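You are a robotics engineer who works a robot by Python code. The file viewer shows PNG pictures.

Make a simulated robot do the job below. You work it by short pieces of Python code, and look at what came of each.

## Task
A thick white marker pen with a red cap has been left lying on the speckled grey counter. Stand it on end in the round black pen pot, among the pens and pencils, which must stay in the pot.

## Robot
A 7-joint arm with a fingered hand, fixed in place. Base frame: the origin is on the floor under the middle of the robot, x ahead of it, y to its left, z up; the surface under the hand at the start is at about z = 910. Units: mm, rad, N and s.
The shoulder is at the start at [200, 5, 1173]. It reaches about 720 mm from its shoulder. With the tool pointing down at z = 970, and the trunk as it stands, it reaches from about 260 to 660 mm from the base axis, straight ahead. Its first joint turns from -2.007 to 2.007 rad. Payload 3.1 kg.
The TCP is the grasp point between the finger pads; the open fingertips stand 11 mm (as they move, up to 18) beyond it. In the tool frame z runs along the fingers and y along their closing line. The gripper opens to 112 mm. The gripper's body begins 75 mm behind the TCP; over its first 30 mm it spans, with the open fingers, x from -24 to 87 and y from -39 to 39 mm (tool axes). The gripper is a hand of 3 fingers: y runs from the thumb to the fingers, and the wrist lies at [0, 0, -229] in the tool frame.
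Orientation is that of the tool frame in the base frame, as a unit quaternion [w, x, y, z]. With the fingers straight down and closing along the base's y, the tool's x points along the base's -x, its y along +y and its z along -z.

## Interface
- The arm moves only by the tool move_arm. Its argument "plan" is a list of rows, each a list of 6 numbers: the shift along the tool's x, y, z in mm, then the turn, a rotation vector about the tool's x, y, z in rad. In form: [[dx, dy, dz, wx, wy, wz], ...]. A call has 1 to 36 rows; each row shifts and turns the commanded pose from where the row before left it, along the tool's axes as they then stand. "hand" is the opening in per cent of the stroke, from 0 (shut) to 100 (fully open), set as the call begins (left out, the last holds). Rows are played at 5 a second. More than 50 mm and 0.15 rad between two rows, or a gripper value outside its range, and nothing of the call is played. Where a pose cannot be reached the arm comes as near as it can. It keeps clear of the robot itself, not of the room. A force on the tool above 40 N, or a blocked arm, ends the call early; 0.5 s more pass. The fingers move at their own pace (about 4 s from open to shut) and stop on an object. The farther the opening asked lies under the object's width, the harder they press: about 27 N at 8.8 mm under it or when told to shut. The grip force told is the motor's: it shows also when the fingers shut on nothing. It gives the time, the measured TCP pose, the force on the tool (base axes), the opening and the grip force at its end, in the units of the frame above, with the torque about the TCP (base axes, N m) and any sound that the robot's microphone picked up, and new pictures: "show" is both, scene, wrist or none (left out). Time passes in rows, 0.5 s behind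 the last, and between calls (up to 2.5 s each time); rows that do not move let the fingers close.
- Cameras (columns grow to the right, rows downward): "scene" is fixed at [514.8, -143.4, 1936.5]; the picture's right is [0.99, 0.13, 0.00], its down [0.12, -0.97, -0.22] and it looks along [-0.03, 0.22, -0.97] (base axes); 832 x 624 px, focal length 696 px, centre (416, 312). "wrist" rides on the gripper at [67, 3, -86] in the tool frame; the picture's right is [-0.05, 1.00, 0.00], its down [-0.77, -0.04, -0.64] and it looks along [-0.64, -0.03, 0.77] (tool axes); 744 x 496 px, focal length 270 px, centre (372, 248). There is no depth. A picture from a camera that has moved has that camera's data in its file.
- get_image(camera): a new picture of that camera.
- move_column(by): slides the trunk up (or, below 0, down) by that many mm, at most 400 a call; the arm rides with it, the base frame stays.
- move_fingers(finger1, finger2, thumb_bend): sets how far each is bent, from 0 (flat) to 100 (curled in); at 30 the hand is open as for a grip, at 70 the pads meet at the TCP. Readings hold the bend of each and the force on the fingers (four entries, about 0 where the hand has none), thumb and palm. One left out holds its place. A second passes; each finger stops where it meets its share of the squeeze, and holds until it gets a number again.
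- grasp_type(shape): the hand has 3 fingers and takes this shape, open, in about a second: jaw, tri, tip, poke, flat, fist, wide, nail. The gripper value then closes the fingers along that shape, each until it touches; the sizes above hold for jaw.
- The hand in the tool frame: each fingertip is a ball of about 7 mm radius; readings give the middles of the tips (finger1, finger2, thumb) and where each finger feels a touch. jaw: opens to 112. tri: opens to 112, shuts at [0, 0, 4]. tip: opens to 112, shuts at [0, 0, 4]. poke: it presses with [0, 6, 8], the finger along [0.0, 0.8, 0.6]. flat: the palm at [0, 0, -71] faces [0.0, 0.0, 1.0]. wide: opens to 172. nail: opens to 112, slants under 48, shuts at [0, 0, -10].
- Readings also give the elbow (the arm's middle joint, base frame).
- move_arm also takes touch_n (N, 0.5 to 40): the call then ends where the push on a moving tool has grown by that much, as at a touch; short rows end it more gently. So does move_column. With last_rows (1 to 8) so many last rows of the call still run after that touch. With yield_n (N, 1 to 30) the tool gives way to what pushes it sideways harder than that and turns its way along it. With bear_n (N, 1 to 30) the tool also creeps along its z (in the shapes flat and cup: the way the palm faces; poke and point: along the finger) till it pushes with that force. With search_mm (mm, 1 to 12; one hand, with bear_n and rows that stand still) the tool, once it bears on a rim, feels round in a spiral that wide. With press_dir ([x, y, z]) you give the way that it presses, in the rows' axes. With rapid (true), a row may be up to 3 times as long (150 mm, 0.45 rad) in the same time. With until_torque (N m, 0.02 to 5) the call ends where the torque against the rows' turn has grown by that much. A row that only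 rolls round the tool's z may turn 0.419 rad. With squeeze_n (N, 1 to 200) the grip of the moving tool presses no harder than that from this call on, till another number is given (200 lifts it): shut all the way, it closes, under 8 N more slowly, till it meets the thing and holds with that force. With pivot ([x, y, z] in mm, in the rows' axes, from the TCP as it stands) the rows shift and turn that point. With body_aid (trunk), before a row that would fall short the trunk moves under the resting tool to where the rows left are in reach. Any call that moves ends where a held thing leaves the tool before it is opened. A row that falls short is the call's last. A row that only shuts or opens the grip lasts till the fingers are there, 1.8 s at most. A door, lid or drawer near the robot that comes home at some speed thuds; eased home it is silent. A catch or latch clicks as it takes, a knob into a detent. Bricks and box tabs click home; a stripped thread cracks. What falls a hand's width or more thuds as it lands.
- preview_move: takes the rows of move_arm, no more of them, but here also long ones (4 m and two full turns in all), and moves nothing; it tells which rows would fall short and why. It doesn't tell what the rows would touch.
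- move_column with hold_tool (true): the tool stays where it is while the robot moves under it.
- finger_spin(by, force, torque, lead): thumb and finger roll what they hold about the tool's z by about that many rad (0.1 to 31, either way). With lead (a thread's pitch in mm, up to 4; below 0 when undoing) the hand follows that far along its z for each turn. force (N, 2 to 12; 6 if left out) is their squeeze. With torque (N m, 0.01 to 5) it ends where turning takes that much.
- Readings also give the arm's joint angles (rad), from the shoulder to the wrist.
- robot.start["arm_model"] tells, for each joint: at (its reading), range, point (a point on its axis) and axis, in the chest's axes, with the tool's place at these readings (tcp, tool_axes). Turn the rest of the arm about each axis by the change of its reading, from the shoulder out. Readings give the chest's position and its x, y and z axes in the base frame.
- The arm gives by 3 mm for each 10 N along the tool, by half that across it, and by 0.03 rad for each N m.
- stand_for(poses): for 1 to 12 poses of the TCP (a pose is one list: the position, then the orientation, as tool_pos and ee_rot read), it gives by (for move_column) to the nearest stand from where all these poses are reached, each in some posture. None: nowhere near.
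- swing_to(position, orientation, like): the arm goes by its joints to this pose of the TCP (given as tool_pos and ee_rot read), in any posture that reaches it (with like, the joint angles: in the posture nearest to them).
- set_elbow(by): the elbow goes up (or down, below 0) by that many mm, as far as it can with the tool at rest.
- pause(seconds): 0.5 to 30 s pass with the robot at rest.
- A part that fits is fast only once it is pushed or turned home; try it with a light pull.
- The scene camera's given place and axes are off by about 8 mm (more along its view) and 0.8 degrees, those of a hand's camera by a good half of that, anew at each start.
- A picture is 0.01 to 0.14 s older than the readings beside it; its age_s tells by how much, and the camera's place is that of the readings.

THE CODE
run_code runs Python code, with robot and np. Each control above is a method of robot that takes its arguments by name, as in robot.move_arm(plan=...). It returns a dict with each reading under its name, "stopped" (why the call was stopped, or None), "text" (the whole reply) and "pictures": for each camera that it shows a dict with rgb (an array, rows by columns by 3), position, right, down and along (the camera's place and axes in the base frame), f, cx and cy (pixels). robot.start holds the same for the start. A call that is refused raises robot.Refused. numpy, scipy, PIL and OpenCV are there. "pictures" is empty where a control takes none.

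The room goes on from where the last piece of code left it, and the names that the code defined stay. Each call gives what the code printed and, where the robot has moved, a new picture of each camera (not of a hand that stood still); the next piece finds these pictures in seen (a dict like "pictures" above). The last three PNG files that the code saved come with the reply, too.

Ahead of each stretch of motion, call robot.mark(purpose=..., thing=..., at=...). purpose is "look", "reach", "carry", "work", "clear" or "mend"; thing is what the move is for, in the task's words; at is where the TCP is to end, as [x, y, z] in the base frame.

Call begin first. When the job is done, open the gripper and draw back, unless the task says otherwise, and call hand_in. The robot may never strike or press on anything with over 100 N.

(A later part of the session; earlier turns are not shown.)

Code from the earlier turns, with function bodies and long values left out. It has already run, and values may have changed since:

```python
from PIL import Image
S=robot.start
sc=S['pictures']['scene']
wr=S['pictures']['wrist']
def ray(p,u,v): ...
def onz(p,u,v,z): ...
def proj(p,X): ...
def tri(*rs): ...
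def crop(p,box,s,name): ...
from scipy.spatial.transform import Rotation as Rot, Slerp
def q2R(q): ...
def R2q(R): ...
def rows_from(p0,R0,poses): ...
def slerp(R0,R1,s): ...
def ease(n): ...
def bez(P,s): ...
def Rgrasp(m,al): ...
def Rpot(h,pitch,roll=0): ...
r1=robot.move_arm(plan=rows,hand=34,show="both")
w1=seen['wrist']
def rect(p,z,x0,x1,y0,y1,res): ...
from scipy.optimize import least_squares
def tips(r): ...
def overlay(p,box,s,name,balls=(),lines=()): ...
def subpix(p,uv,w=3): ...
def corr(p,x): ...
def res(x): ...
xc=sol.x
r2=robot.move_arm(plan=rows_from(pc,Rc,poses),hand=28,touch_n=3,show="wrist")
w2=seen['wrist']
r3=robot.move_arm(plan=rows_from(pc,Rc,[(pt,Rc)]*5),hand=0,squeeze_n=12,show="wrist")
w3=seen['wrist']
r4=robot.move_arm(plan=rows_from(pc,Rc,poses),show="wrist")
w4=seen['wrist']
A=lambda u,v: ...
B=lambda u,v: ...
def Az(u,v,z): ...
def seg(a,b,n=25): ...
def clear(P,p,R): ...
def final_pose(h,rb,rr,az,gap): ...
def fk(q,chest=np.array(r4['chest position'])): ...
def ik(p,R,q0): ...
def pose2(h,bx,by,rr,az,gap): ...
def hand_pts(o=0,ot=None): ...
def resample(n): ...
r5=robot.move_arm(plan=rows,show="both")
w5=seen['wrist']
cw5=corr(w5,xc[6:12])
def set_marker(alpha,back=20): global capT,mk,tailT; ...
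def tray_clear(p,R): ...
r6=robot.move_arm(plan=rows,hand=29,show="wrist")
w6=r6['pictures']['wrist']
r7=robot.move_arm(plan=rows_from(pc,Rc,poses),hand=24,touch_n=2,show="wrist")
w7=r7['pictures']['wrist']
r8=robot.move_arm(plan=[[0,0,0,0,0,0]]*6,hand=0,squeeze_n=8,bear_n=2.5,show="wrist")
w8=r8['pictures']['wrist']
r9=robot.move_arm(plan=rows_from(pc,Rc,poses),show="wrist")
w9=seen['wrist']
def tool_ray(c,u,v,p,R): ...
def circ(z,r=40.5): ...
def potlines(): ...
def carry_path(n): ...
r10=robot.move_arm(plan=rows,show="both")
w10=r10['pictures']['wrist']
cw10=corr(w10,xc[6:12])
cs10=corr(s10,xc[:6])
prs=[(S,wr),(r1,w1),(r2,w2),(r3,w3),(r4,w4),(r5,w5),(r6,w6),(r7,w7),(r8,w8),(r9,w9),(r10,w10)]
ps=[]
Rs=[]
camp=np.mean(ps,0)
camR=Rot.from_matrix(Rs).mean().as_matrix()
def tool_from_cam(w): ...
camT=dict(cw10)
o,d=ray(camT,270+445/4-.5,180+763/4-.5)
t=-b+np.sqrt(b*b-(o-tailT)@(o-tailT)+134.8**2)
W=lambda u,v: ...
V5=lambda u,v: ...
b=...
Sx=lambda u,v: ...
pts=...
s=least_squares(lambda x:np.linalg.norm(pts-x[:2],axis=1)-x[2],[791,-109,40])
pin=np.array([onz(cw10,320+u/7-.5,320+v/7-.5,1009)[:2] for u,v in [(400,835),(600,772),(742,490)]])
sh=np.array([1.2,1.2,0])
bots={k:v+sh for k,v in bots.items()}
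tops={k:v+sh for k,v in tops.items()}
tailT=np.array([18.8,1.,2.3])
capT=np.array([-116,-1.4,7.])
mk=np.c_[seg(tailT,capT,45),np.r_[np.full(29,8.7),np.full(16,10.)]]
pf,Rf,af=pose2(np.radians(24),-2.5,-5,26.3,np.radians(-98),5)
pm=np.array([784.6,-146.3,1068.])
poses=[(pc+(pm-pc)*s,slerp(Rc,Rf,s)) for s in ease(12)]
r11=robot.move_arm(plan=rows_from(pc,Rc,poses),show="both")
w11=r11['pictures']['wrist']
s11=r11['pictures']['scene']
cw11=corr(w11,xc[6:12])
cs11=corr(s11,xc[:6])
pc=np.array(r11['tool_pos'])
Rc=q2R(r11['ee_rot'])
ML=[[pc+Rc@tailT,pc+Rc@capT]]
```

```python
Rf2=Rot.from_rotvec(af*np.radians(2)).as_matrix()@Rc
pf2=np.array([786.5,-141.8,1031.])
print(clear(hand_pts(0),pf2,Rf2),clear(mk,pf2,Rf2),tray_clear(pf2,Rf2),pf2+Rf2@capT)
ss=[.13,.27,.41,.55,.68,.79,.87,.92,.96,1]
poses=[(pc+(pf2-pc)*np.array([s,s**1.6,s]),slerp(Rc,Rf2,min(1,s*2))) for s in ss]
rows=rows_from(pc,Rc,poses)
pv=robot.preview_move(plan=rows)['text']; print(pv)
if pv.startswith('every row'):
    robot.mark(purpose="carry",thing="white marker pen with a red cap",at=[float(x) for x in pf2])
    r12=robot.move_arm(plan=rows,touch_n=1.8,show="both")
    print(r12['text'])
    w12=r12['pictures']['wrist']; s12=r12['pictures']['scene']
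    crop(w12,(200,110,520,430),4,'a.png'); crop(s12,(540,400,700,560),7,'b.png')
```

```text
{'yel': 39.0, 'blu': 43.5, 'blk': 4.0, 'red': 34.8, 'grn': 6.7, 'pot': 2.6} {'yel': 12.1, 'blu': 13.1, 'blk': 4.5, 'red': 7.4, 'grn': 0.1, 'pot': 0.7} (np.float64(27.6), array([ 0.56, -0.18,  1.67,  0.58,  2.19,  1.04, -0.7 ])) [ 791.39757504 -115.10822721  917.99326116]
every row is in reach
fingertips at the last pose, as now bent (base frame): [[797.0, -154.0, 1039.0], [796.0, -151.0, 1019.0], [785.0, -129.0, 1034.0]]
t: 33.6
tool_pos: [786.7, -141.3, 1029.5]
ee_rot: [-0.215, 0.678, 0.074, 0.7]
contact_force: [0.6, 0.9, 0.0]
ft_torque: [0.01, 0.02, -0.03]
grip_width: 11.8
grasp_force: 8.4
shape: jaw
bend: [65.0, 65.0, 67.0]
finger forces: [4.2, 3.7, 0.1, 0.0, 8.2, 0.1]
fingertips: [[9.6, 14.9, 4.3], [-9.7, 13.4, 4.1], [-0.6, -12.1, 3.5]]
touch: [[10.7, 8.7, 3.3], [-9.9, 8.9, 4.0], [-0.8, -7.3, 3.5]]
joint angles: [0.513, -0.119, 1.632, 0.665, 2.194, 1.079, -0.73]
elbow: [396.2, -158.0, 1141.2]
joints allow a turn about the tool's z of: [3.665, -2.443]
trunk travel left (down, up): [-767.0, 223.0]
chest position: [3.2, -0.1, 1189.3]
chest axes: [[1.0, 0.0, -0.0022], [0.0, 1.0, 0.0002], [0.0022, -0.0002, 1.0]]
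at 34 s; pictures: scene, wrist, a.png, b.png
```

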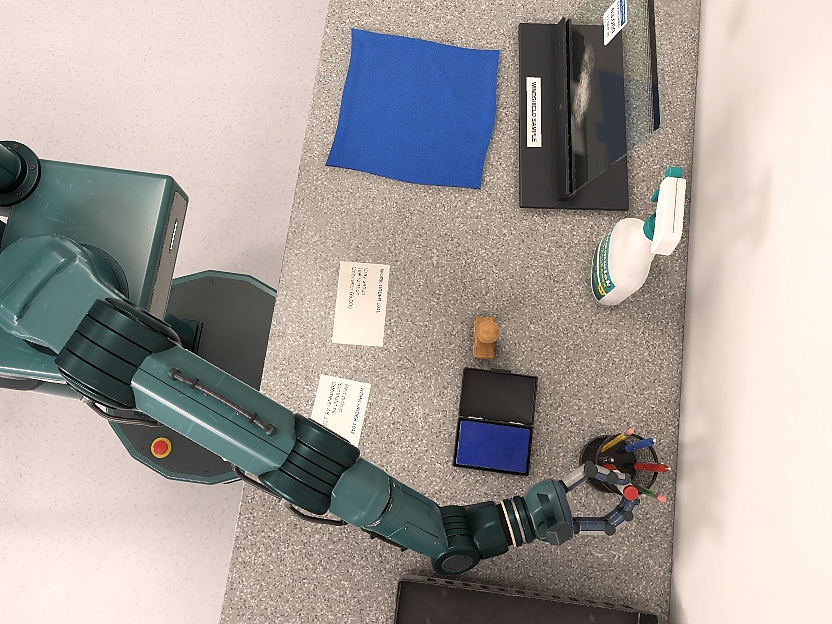

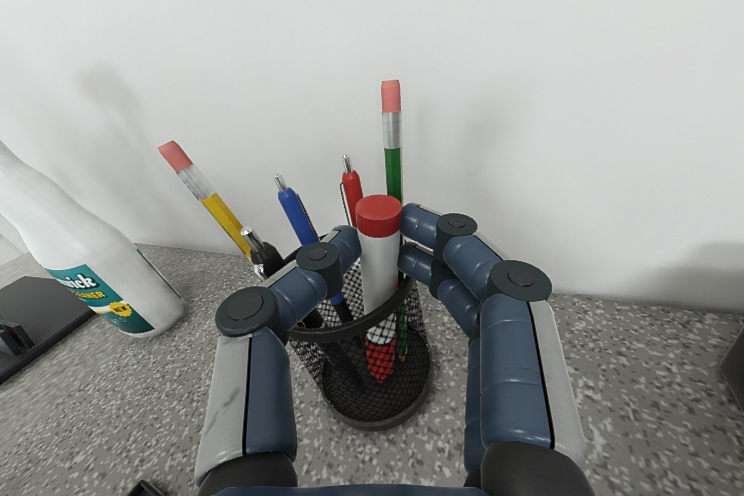

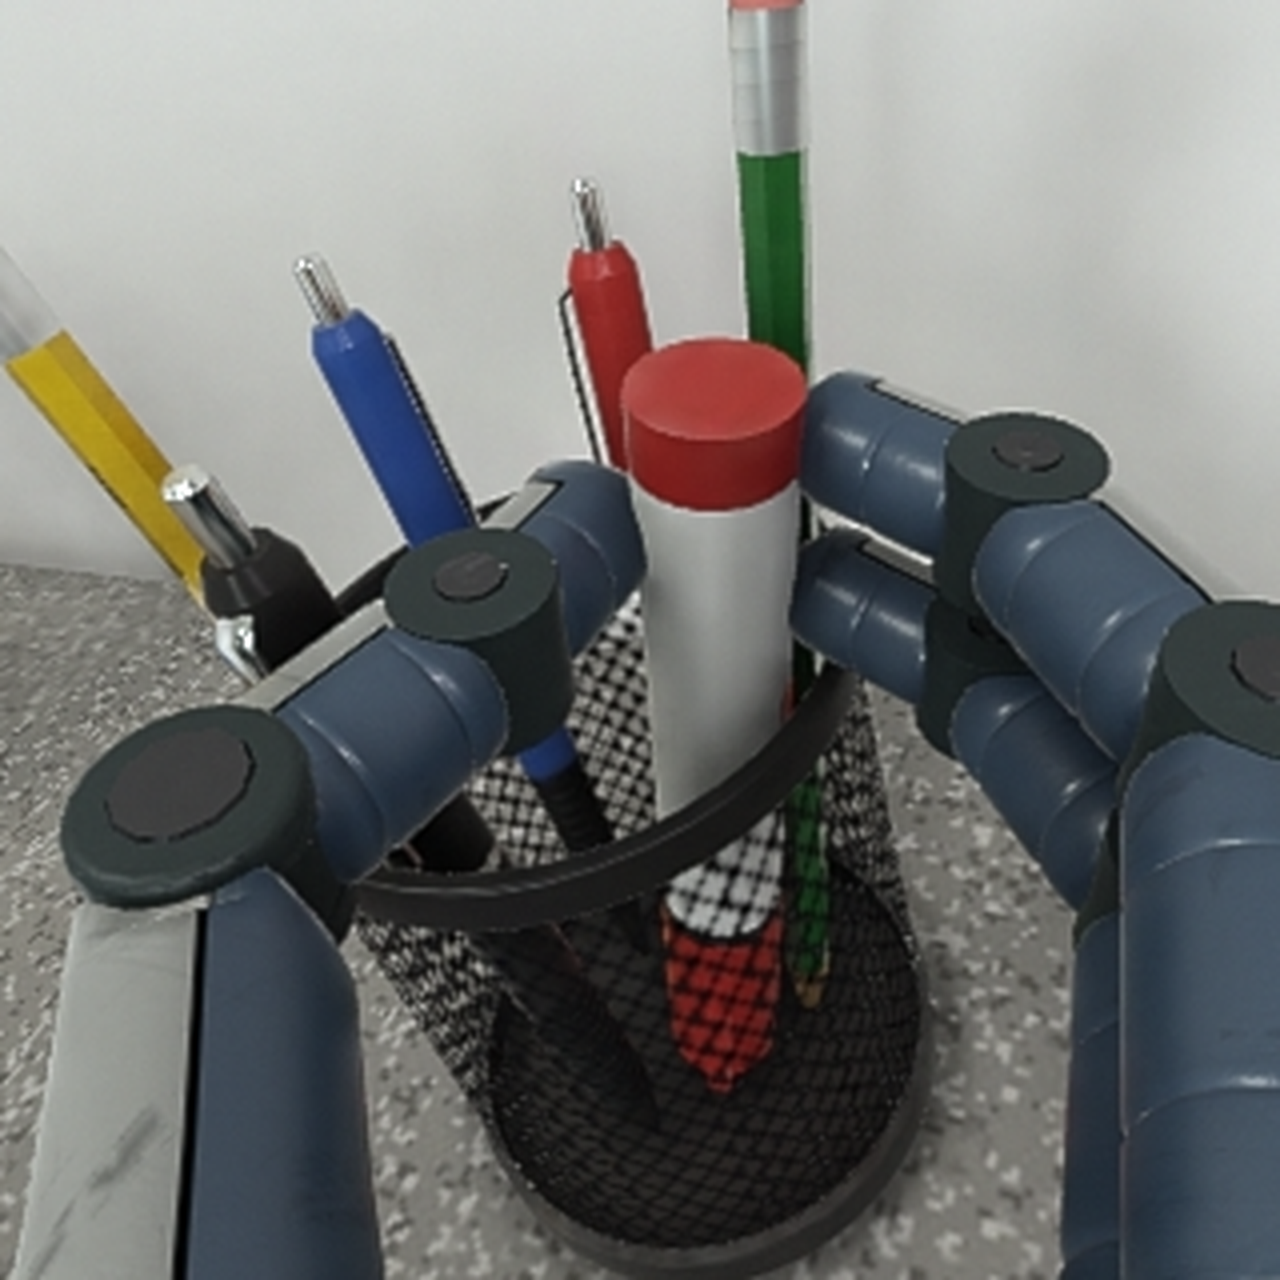

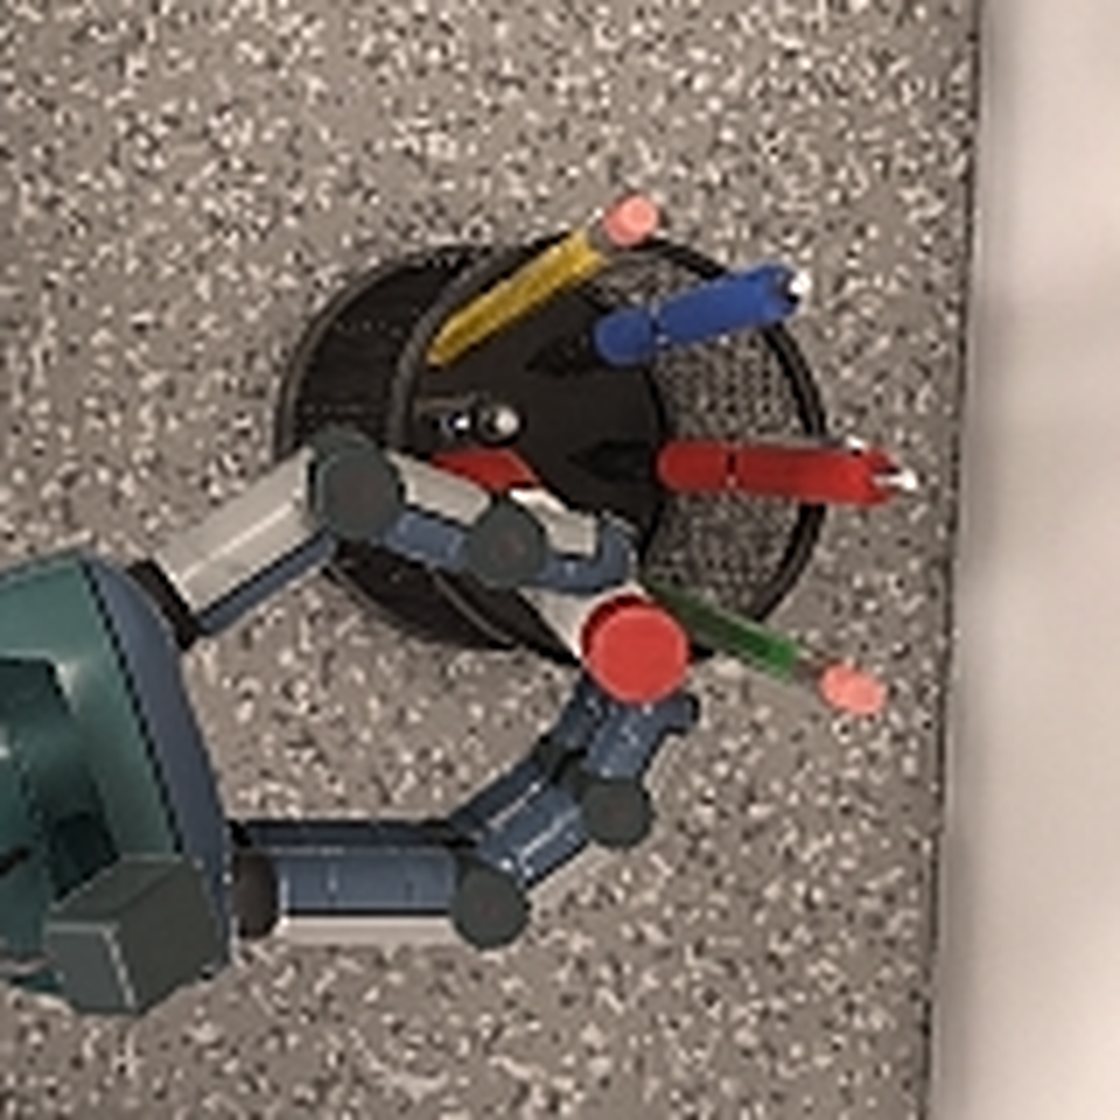

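```python
pc=np.array(r12['tool_pos']);Rc=q2R(r12['ee_rot'])
pend=pc-Rc[:,2]*120+np.array([0,0,90])
robot.mark(purpose="clear",thing="white marker pen with a red cap",at=[float(x) for x in pend])
r13=robot.move_arm(plan=[[0,0,0,0,0,0],[1,1.6,-0.5,0,0,0]],hand=20,show="both")
print(r13['text'])
if r13['grip_width']>19 and max(r13['finger forces'])<0.6:
    r14=robot.move_arm(plan=[[0.5,0,-4,0,0,0],[1.5,0,-8,0,0,0],[4,0,-13,0,0,0],[7,0,-16,0,0,0]],show="both")
    print(r14['text'])
    crop(r14['pictures']['wrist'],(200,60,520,380),4,'a.png'); crop(r14['pictures']['scene'],(540,400,700,560),7,'b.png')
```

```text
t: 35.2
tool_pos: [786.6, -144.2, 1032.3]
ee_rot: [-0.215, 0.678, 0.075, 0.699]
contact_force: [-0.5, -0.6, -0.6]
ft_torque: [0.0, 0.0, 0.0]
grip_width: 21.6
grasp_force: 0.1
shape: jaw
bend: [62.0, 62.0, 63.0]
finger forces: [0.0, 0.0, 0.0, 0.0, 0.1, 0.0]
fingertips: [[9.7, 18.4, 4.1], [-9.9, 18.3, 4.0], [0.2, -17.9, 3.7]]
joint angles: [0.515, -0.117, 1.632, 0.658, 2.189, 1.079, -0.721]
elbow: [397.1, -161.6, 1142.4]
joints allow a turn about the tool's z of: [3.665, -2.443]
trunk travel left (down, up): [-767.0, 223.0]
chest position: [3.1, -0.1, 1189.3]
chest axes: [[1.0, 0.0, -0.0021], [0.0, 1.0, 0.0003], [0.0021, -0.0003, 1.0]]
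t: 36.4
tool_pos: [749.6, -162.7, 1042.4]
ee_rot: [-0.214, 0.678, 0.074, 0.699]
contact_force: [0.2, -0.6, -0.4]
ft_torque: [0.0, 0.04, 0.02]
grip_width: 21.6
grasp_force: 0.1
shape: jaw
bend: [62.0, 62.0, 63.0]
finger forces: [0.0, 0.0, 0.0, 0.0, 0.0, 0.0]
fingertips: [[9.7, 18.4, 4.1], [-9.9, 18.3, 4.0], [0.2, -17.9, 3.7]]
joint angles: [0.688, -0.272, 1.449, 1.033, 2.243, 1.203, -0.881]
elbow: [385.0, -185.2, 1186.4]
joints allow a turn about the tool's z of: [3.84, -2.094]
trunk travel left (down, up): [-767.0, 223.0]
chest position: [2.8, -0.4, 1189.3]
chest axes: [[1.0, 0.0001, -0.0019], [-0.0001, 1.0, 0.0005], [0.0019, -0.0005, 1.0]]
at 36 s; pictures: scene, wrist, a.png, b.png
```

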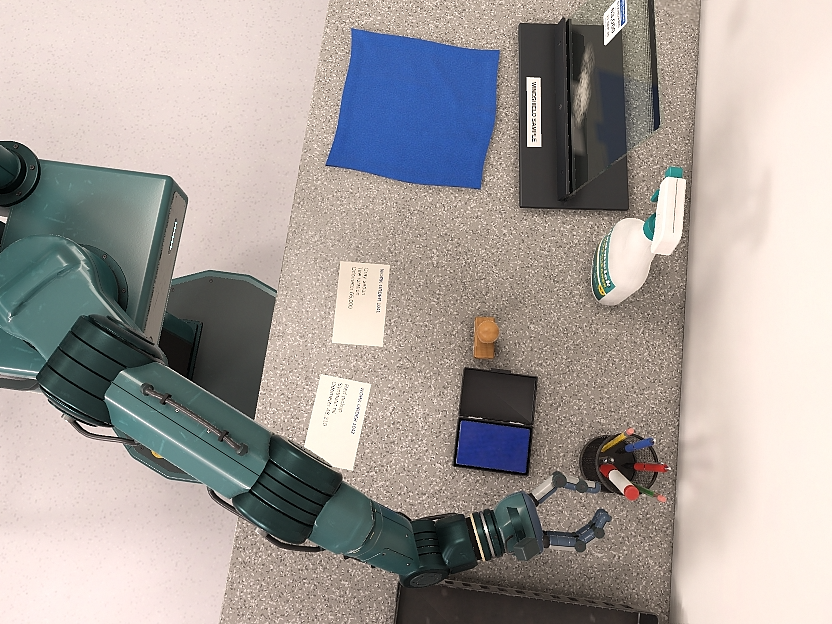

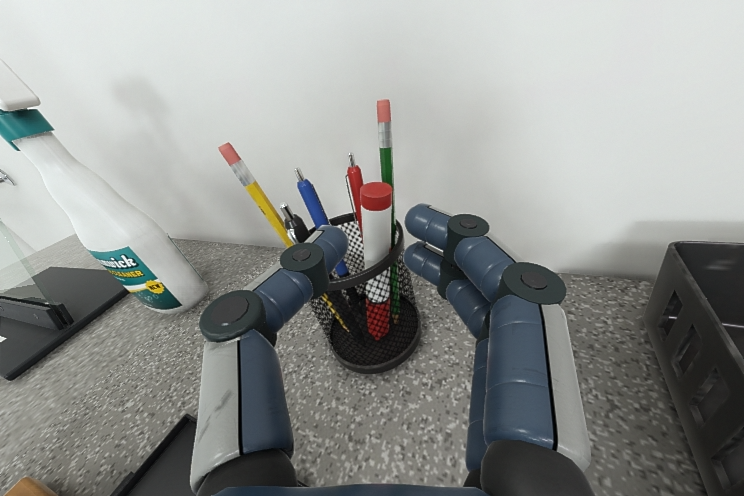

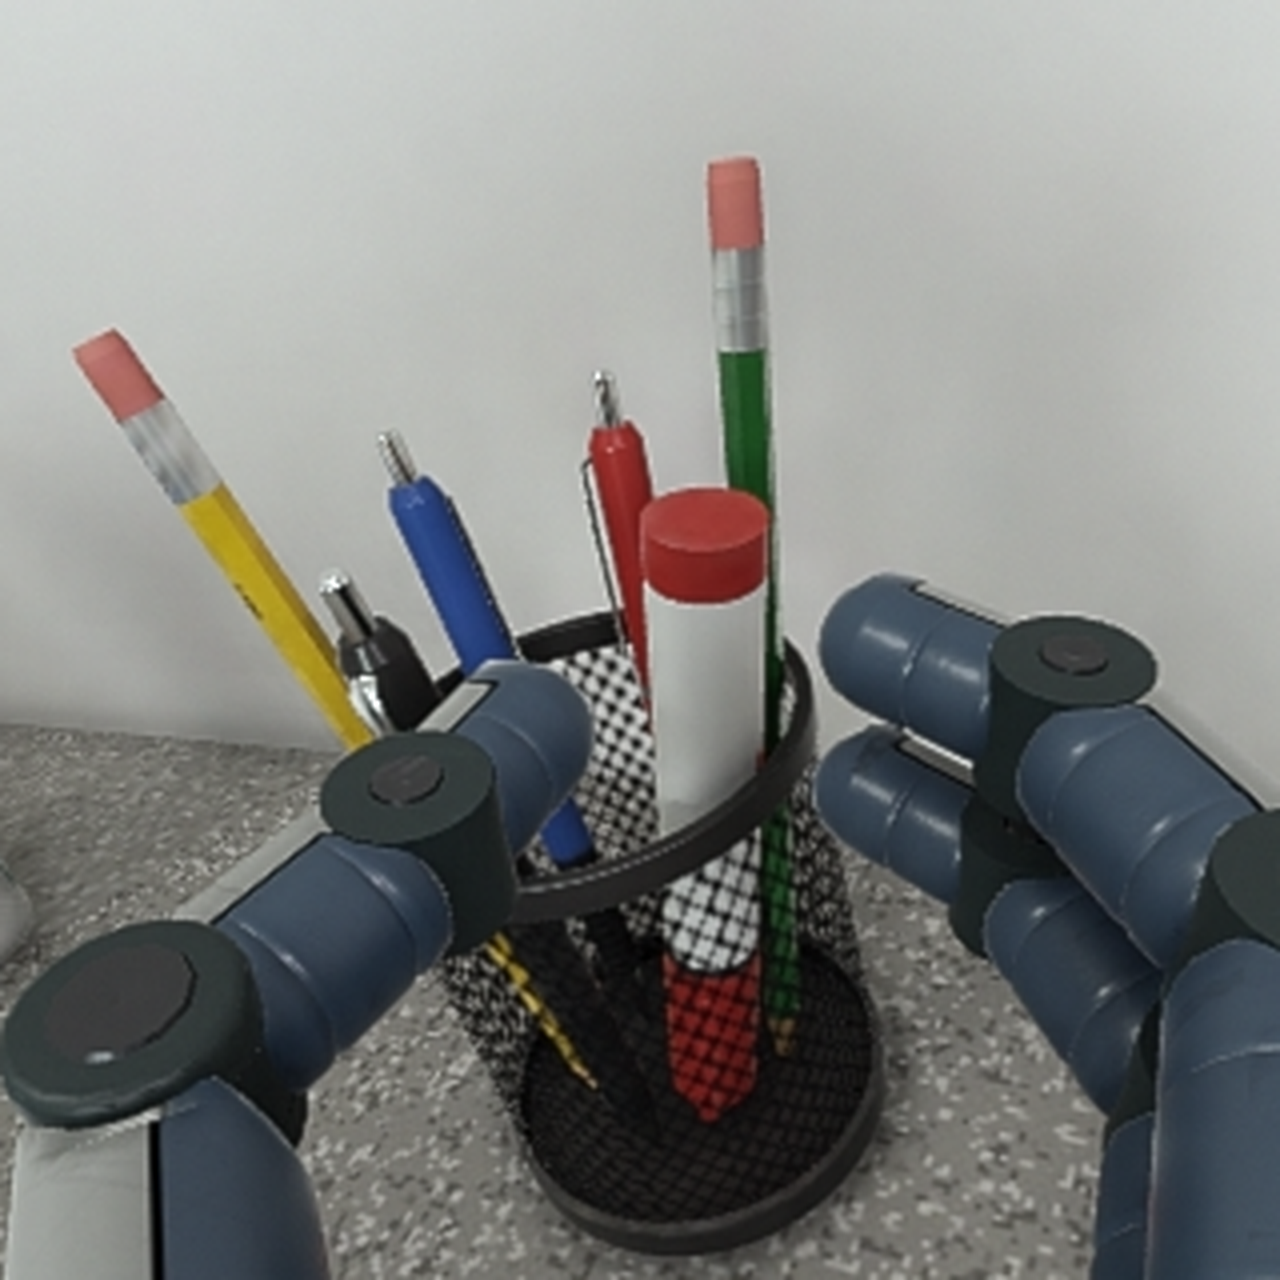

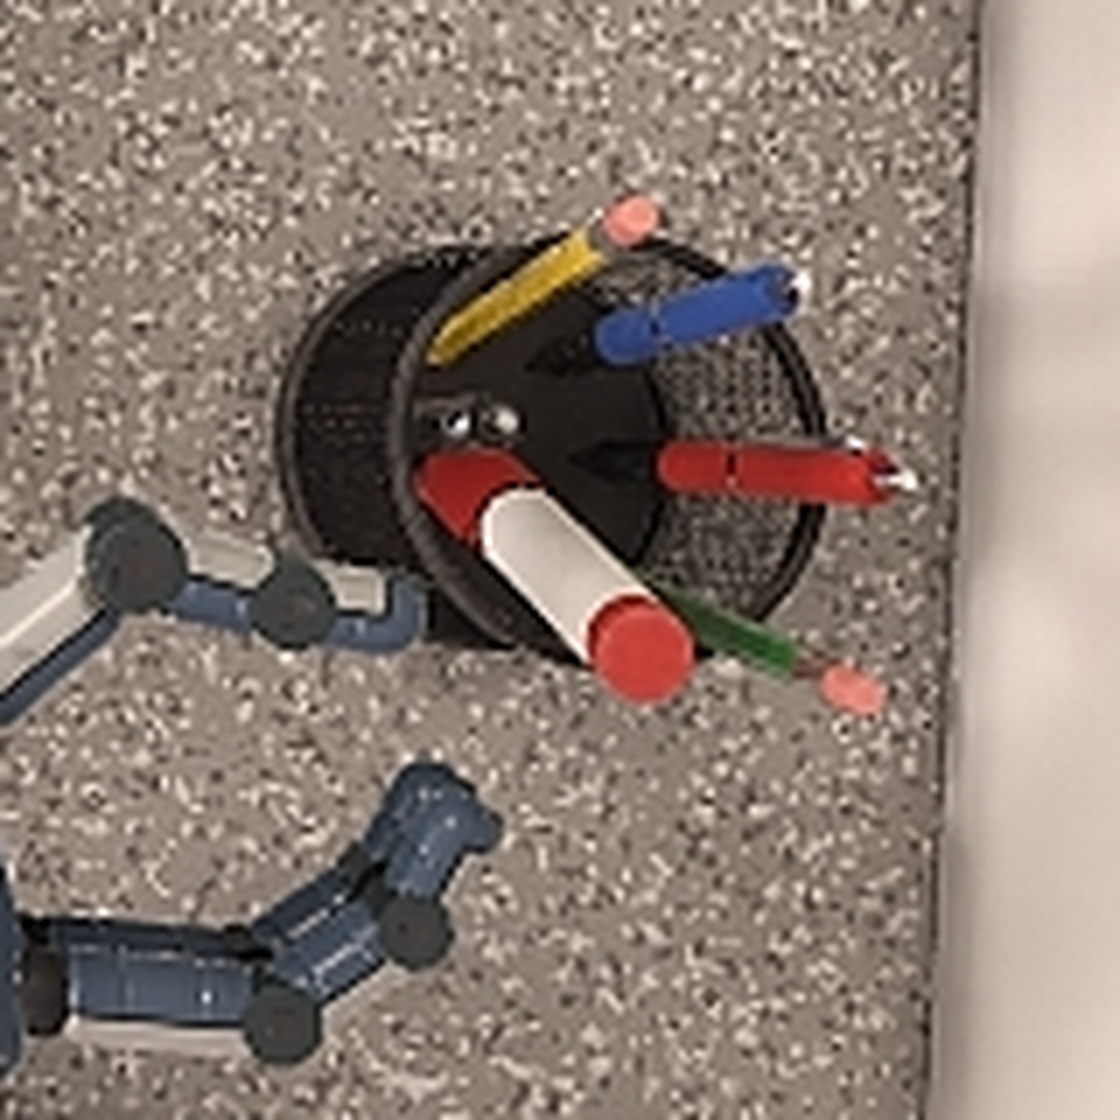

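```python
pc=np.array(r14['tool_pos']);Rc=q2R(r14['ee_rot'])
pend=np.array([660.,-172,1135])
poses=[(bez([pc,pc+[-35,-3,45],pend],s),Rc) for s in ease(13)]
rows=rows_from(pc,Rc,poses)
pv=robot.preview_move(plan=rows)['text']; print(pv)
if pv.startswith('every row'):
    robot.mark(purpose="clear",thing="round black pen pot",at=[float(x) for x in pend])
    r15=robot.move_arm(plan=rows,hand=100,show="both"); print(r15['text'])
    s15=r15['pictures']['scene']
    Image.fromarray(np.hstack([s['rgb'][400:530,560:690] for s in (sc,s15)])).resize((1560,780),Image.LANCZOS).save('a.png')
    crop(r15['pictures']['wrist'],(280,140,480,360),5,'b.png')
```

```text
every row is in reach
fingertips at the last pose, as now bent (base frame): [[670.0, -189.0, 1140.0], [670.0, -185.0, 1121.0], [655.0, -154.0, 1137.0]]
t: 39.5
tool_pos: [658.3, -172.5, 1134.8]
ee_rot: [-0.214, 0.678, 0.074, 0.699]
contact_force: [0.3, 0.1, -0.6]
ft_torque: [-0.02, 0.0, -0.01]
grip_width: 111.0
grasp_force: 0.0
shape: jaw
bend: [30.0, 30.0, 31.0]
finger forces: [0.1, 0.0, 0.0, 0.0, 0.0, 0.0]
fingertips: [[9.4, 63.0, 5.5], [-9.7, 62.6, 4.2], [0.0, -63.2, 3.4]]
joint angles: [0.878, -0.401, 0.906, 1.784, 2.234, 1.356, -1.031]
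elbow: [330.4, -200.4, 1306.9]
joints allow a turn about the tool's z of: [4.014, -1.92]
trunk travel left (down, up): [-767.0, 223.0]
chest position: [1.9, -0.8, 1190.4]
chest axes: [[1.0, 0.0, -0.0015], [0.0, 1.0, 0.0007], [0.0015, -0.0007, 1.0]]
at 39 s; pictures: scene, wrist, a.png, b.png
```

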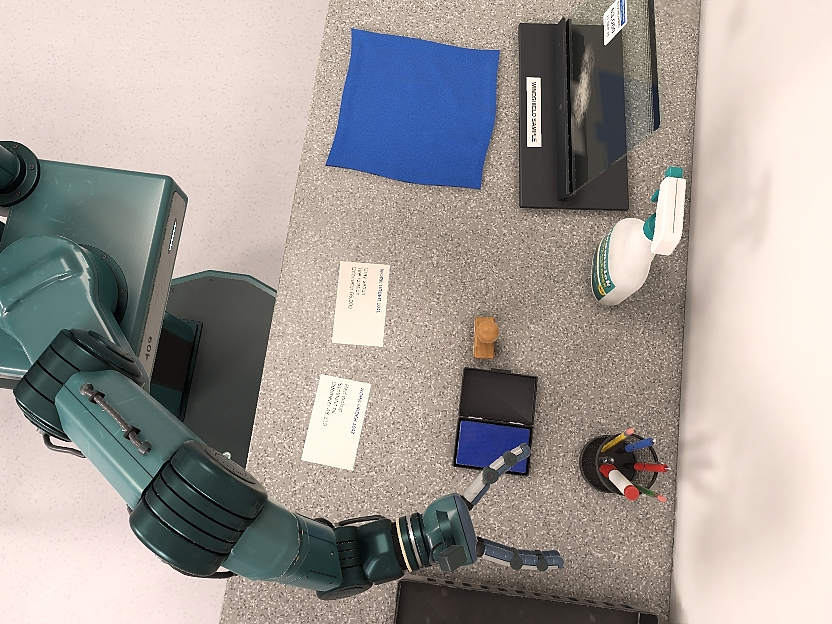

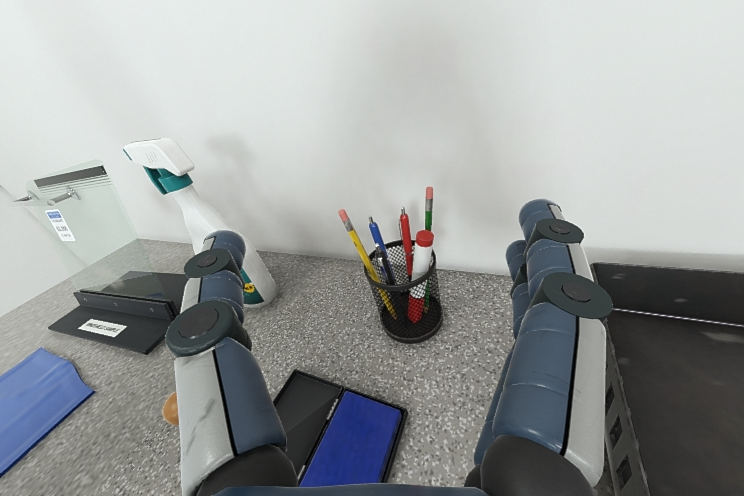

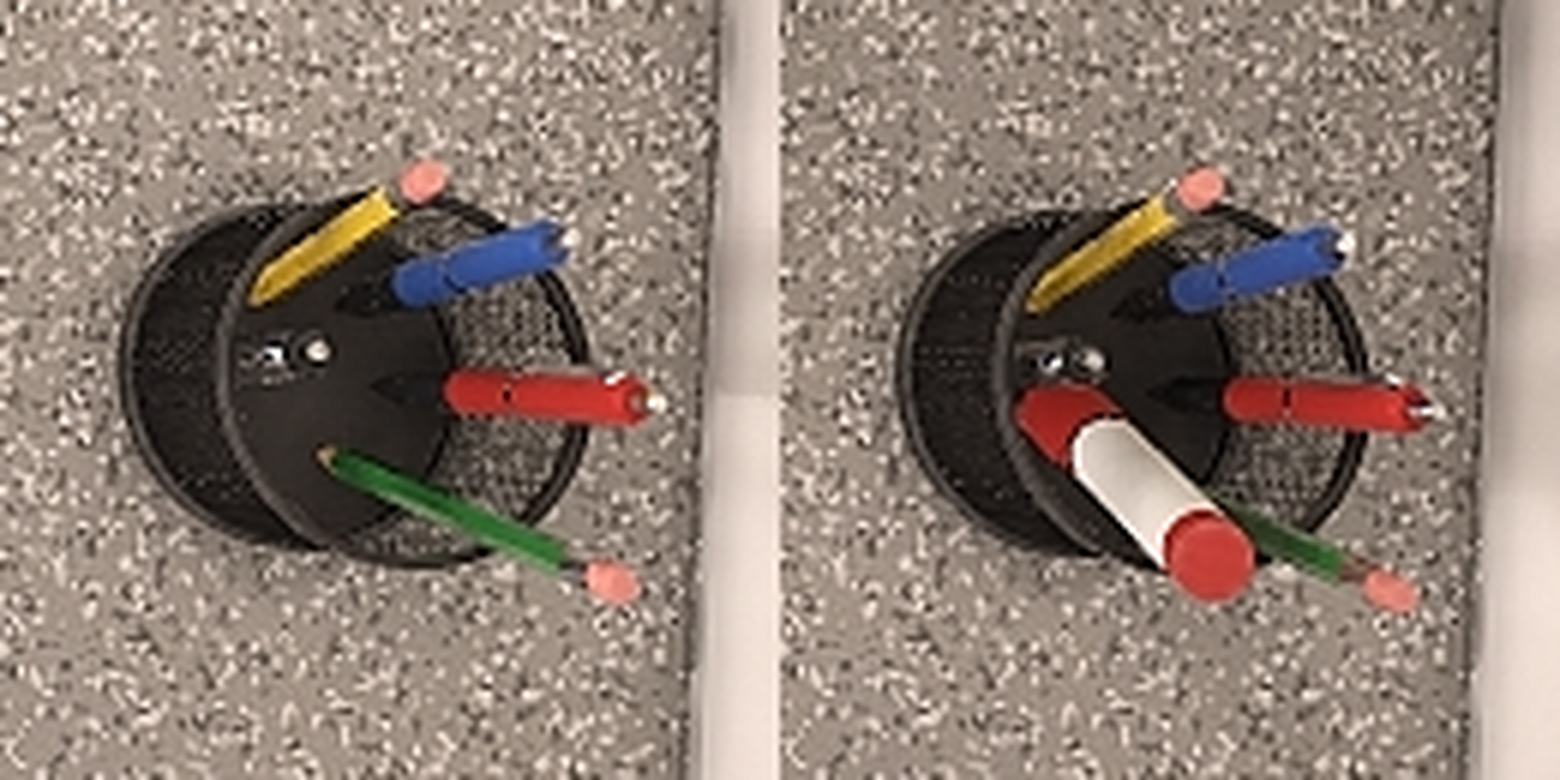

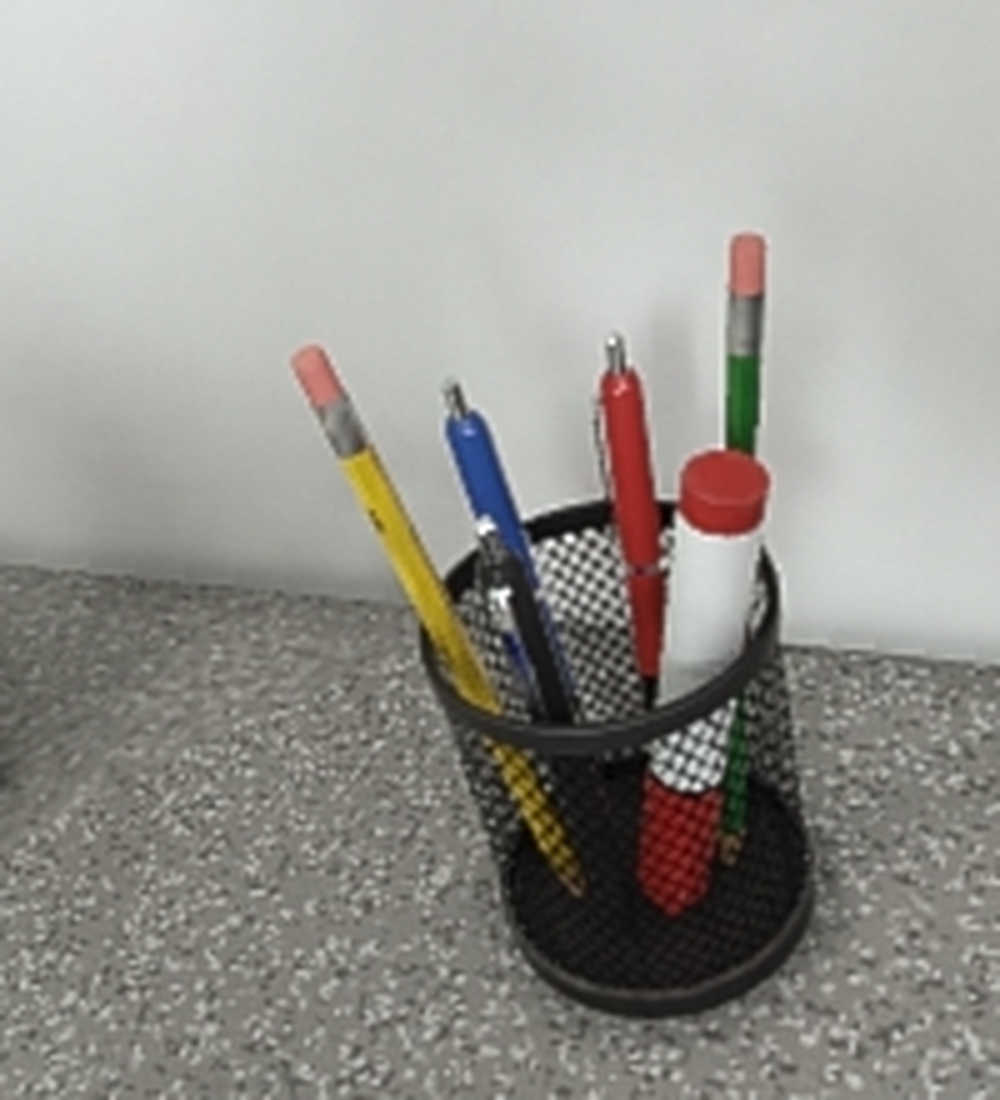

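Request:
hand_in()

```text
Handed in.
```

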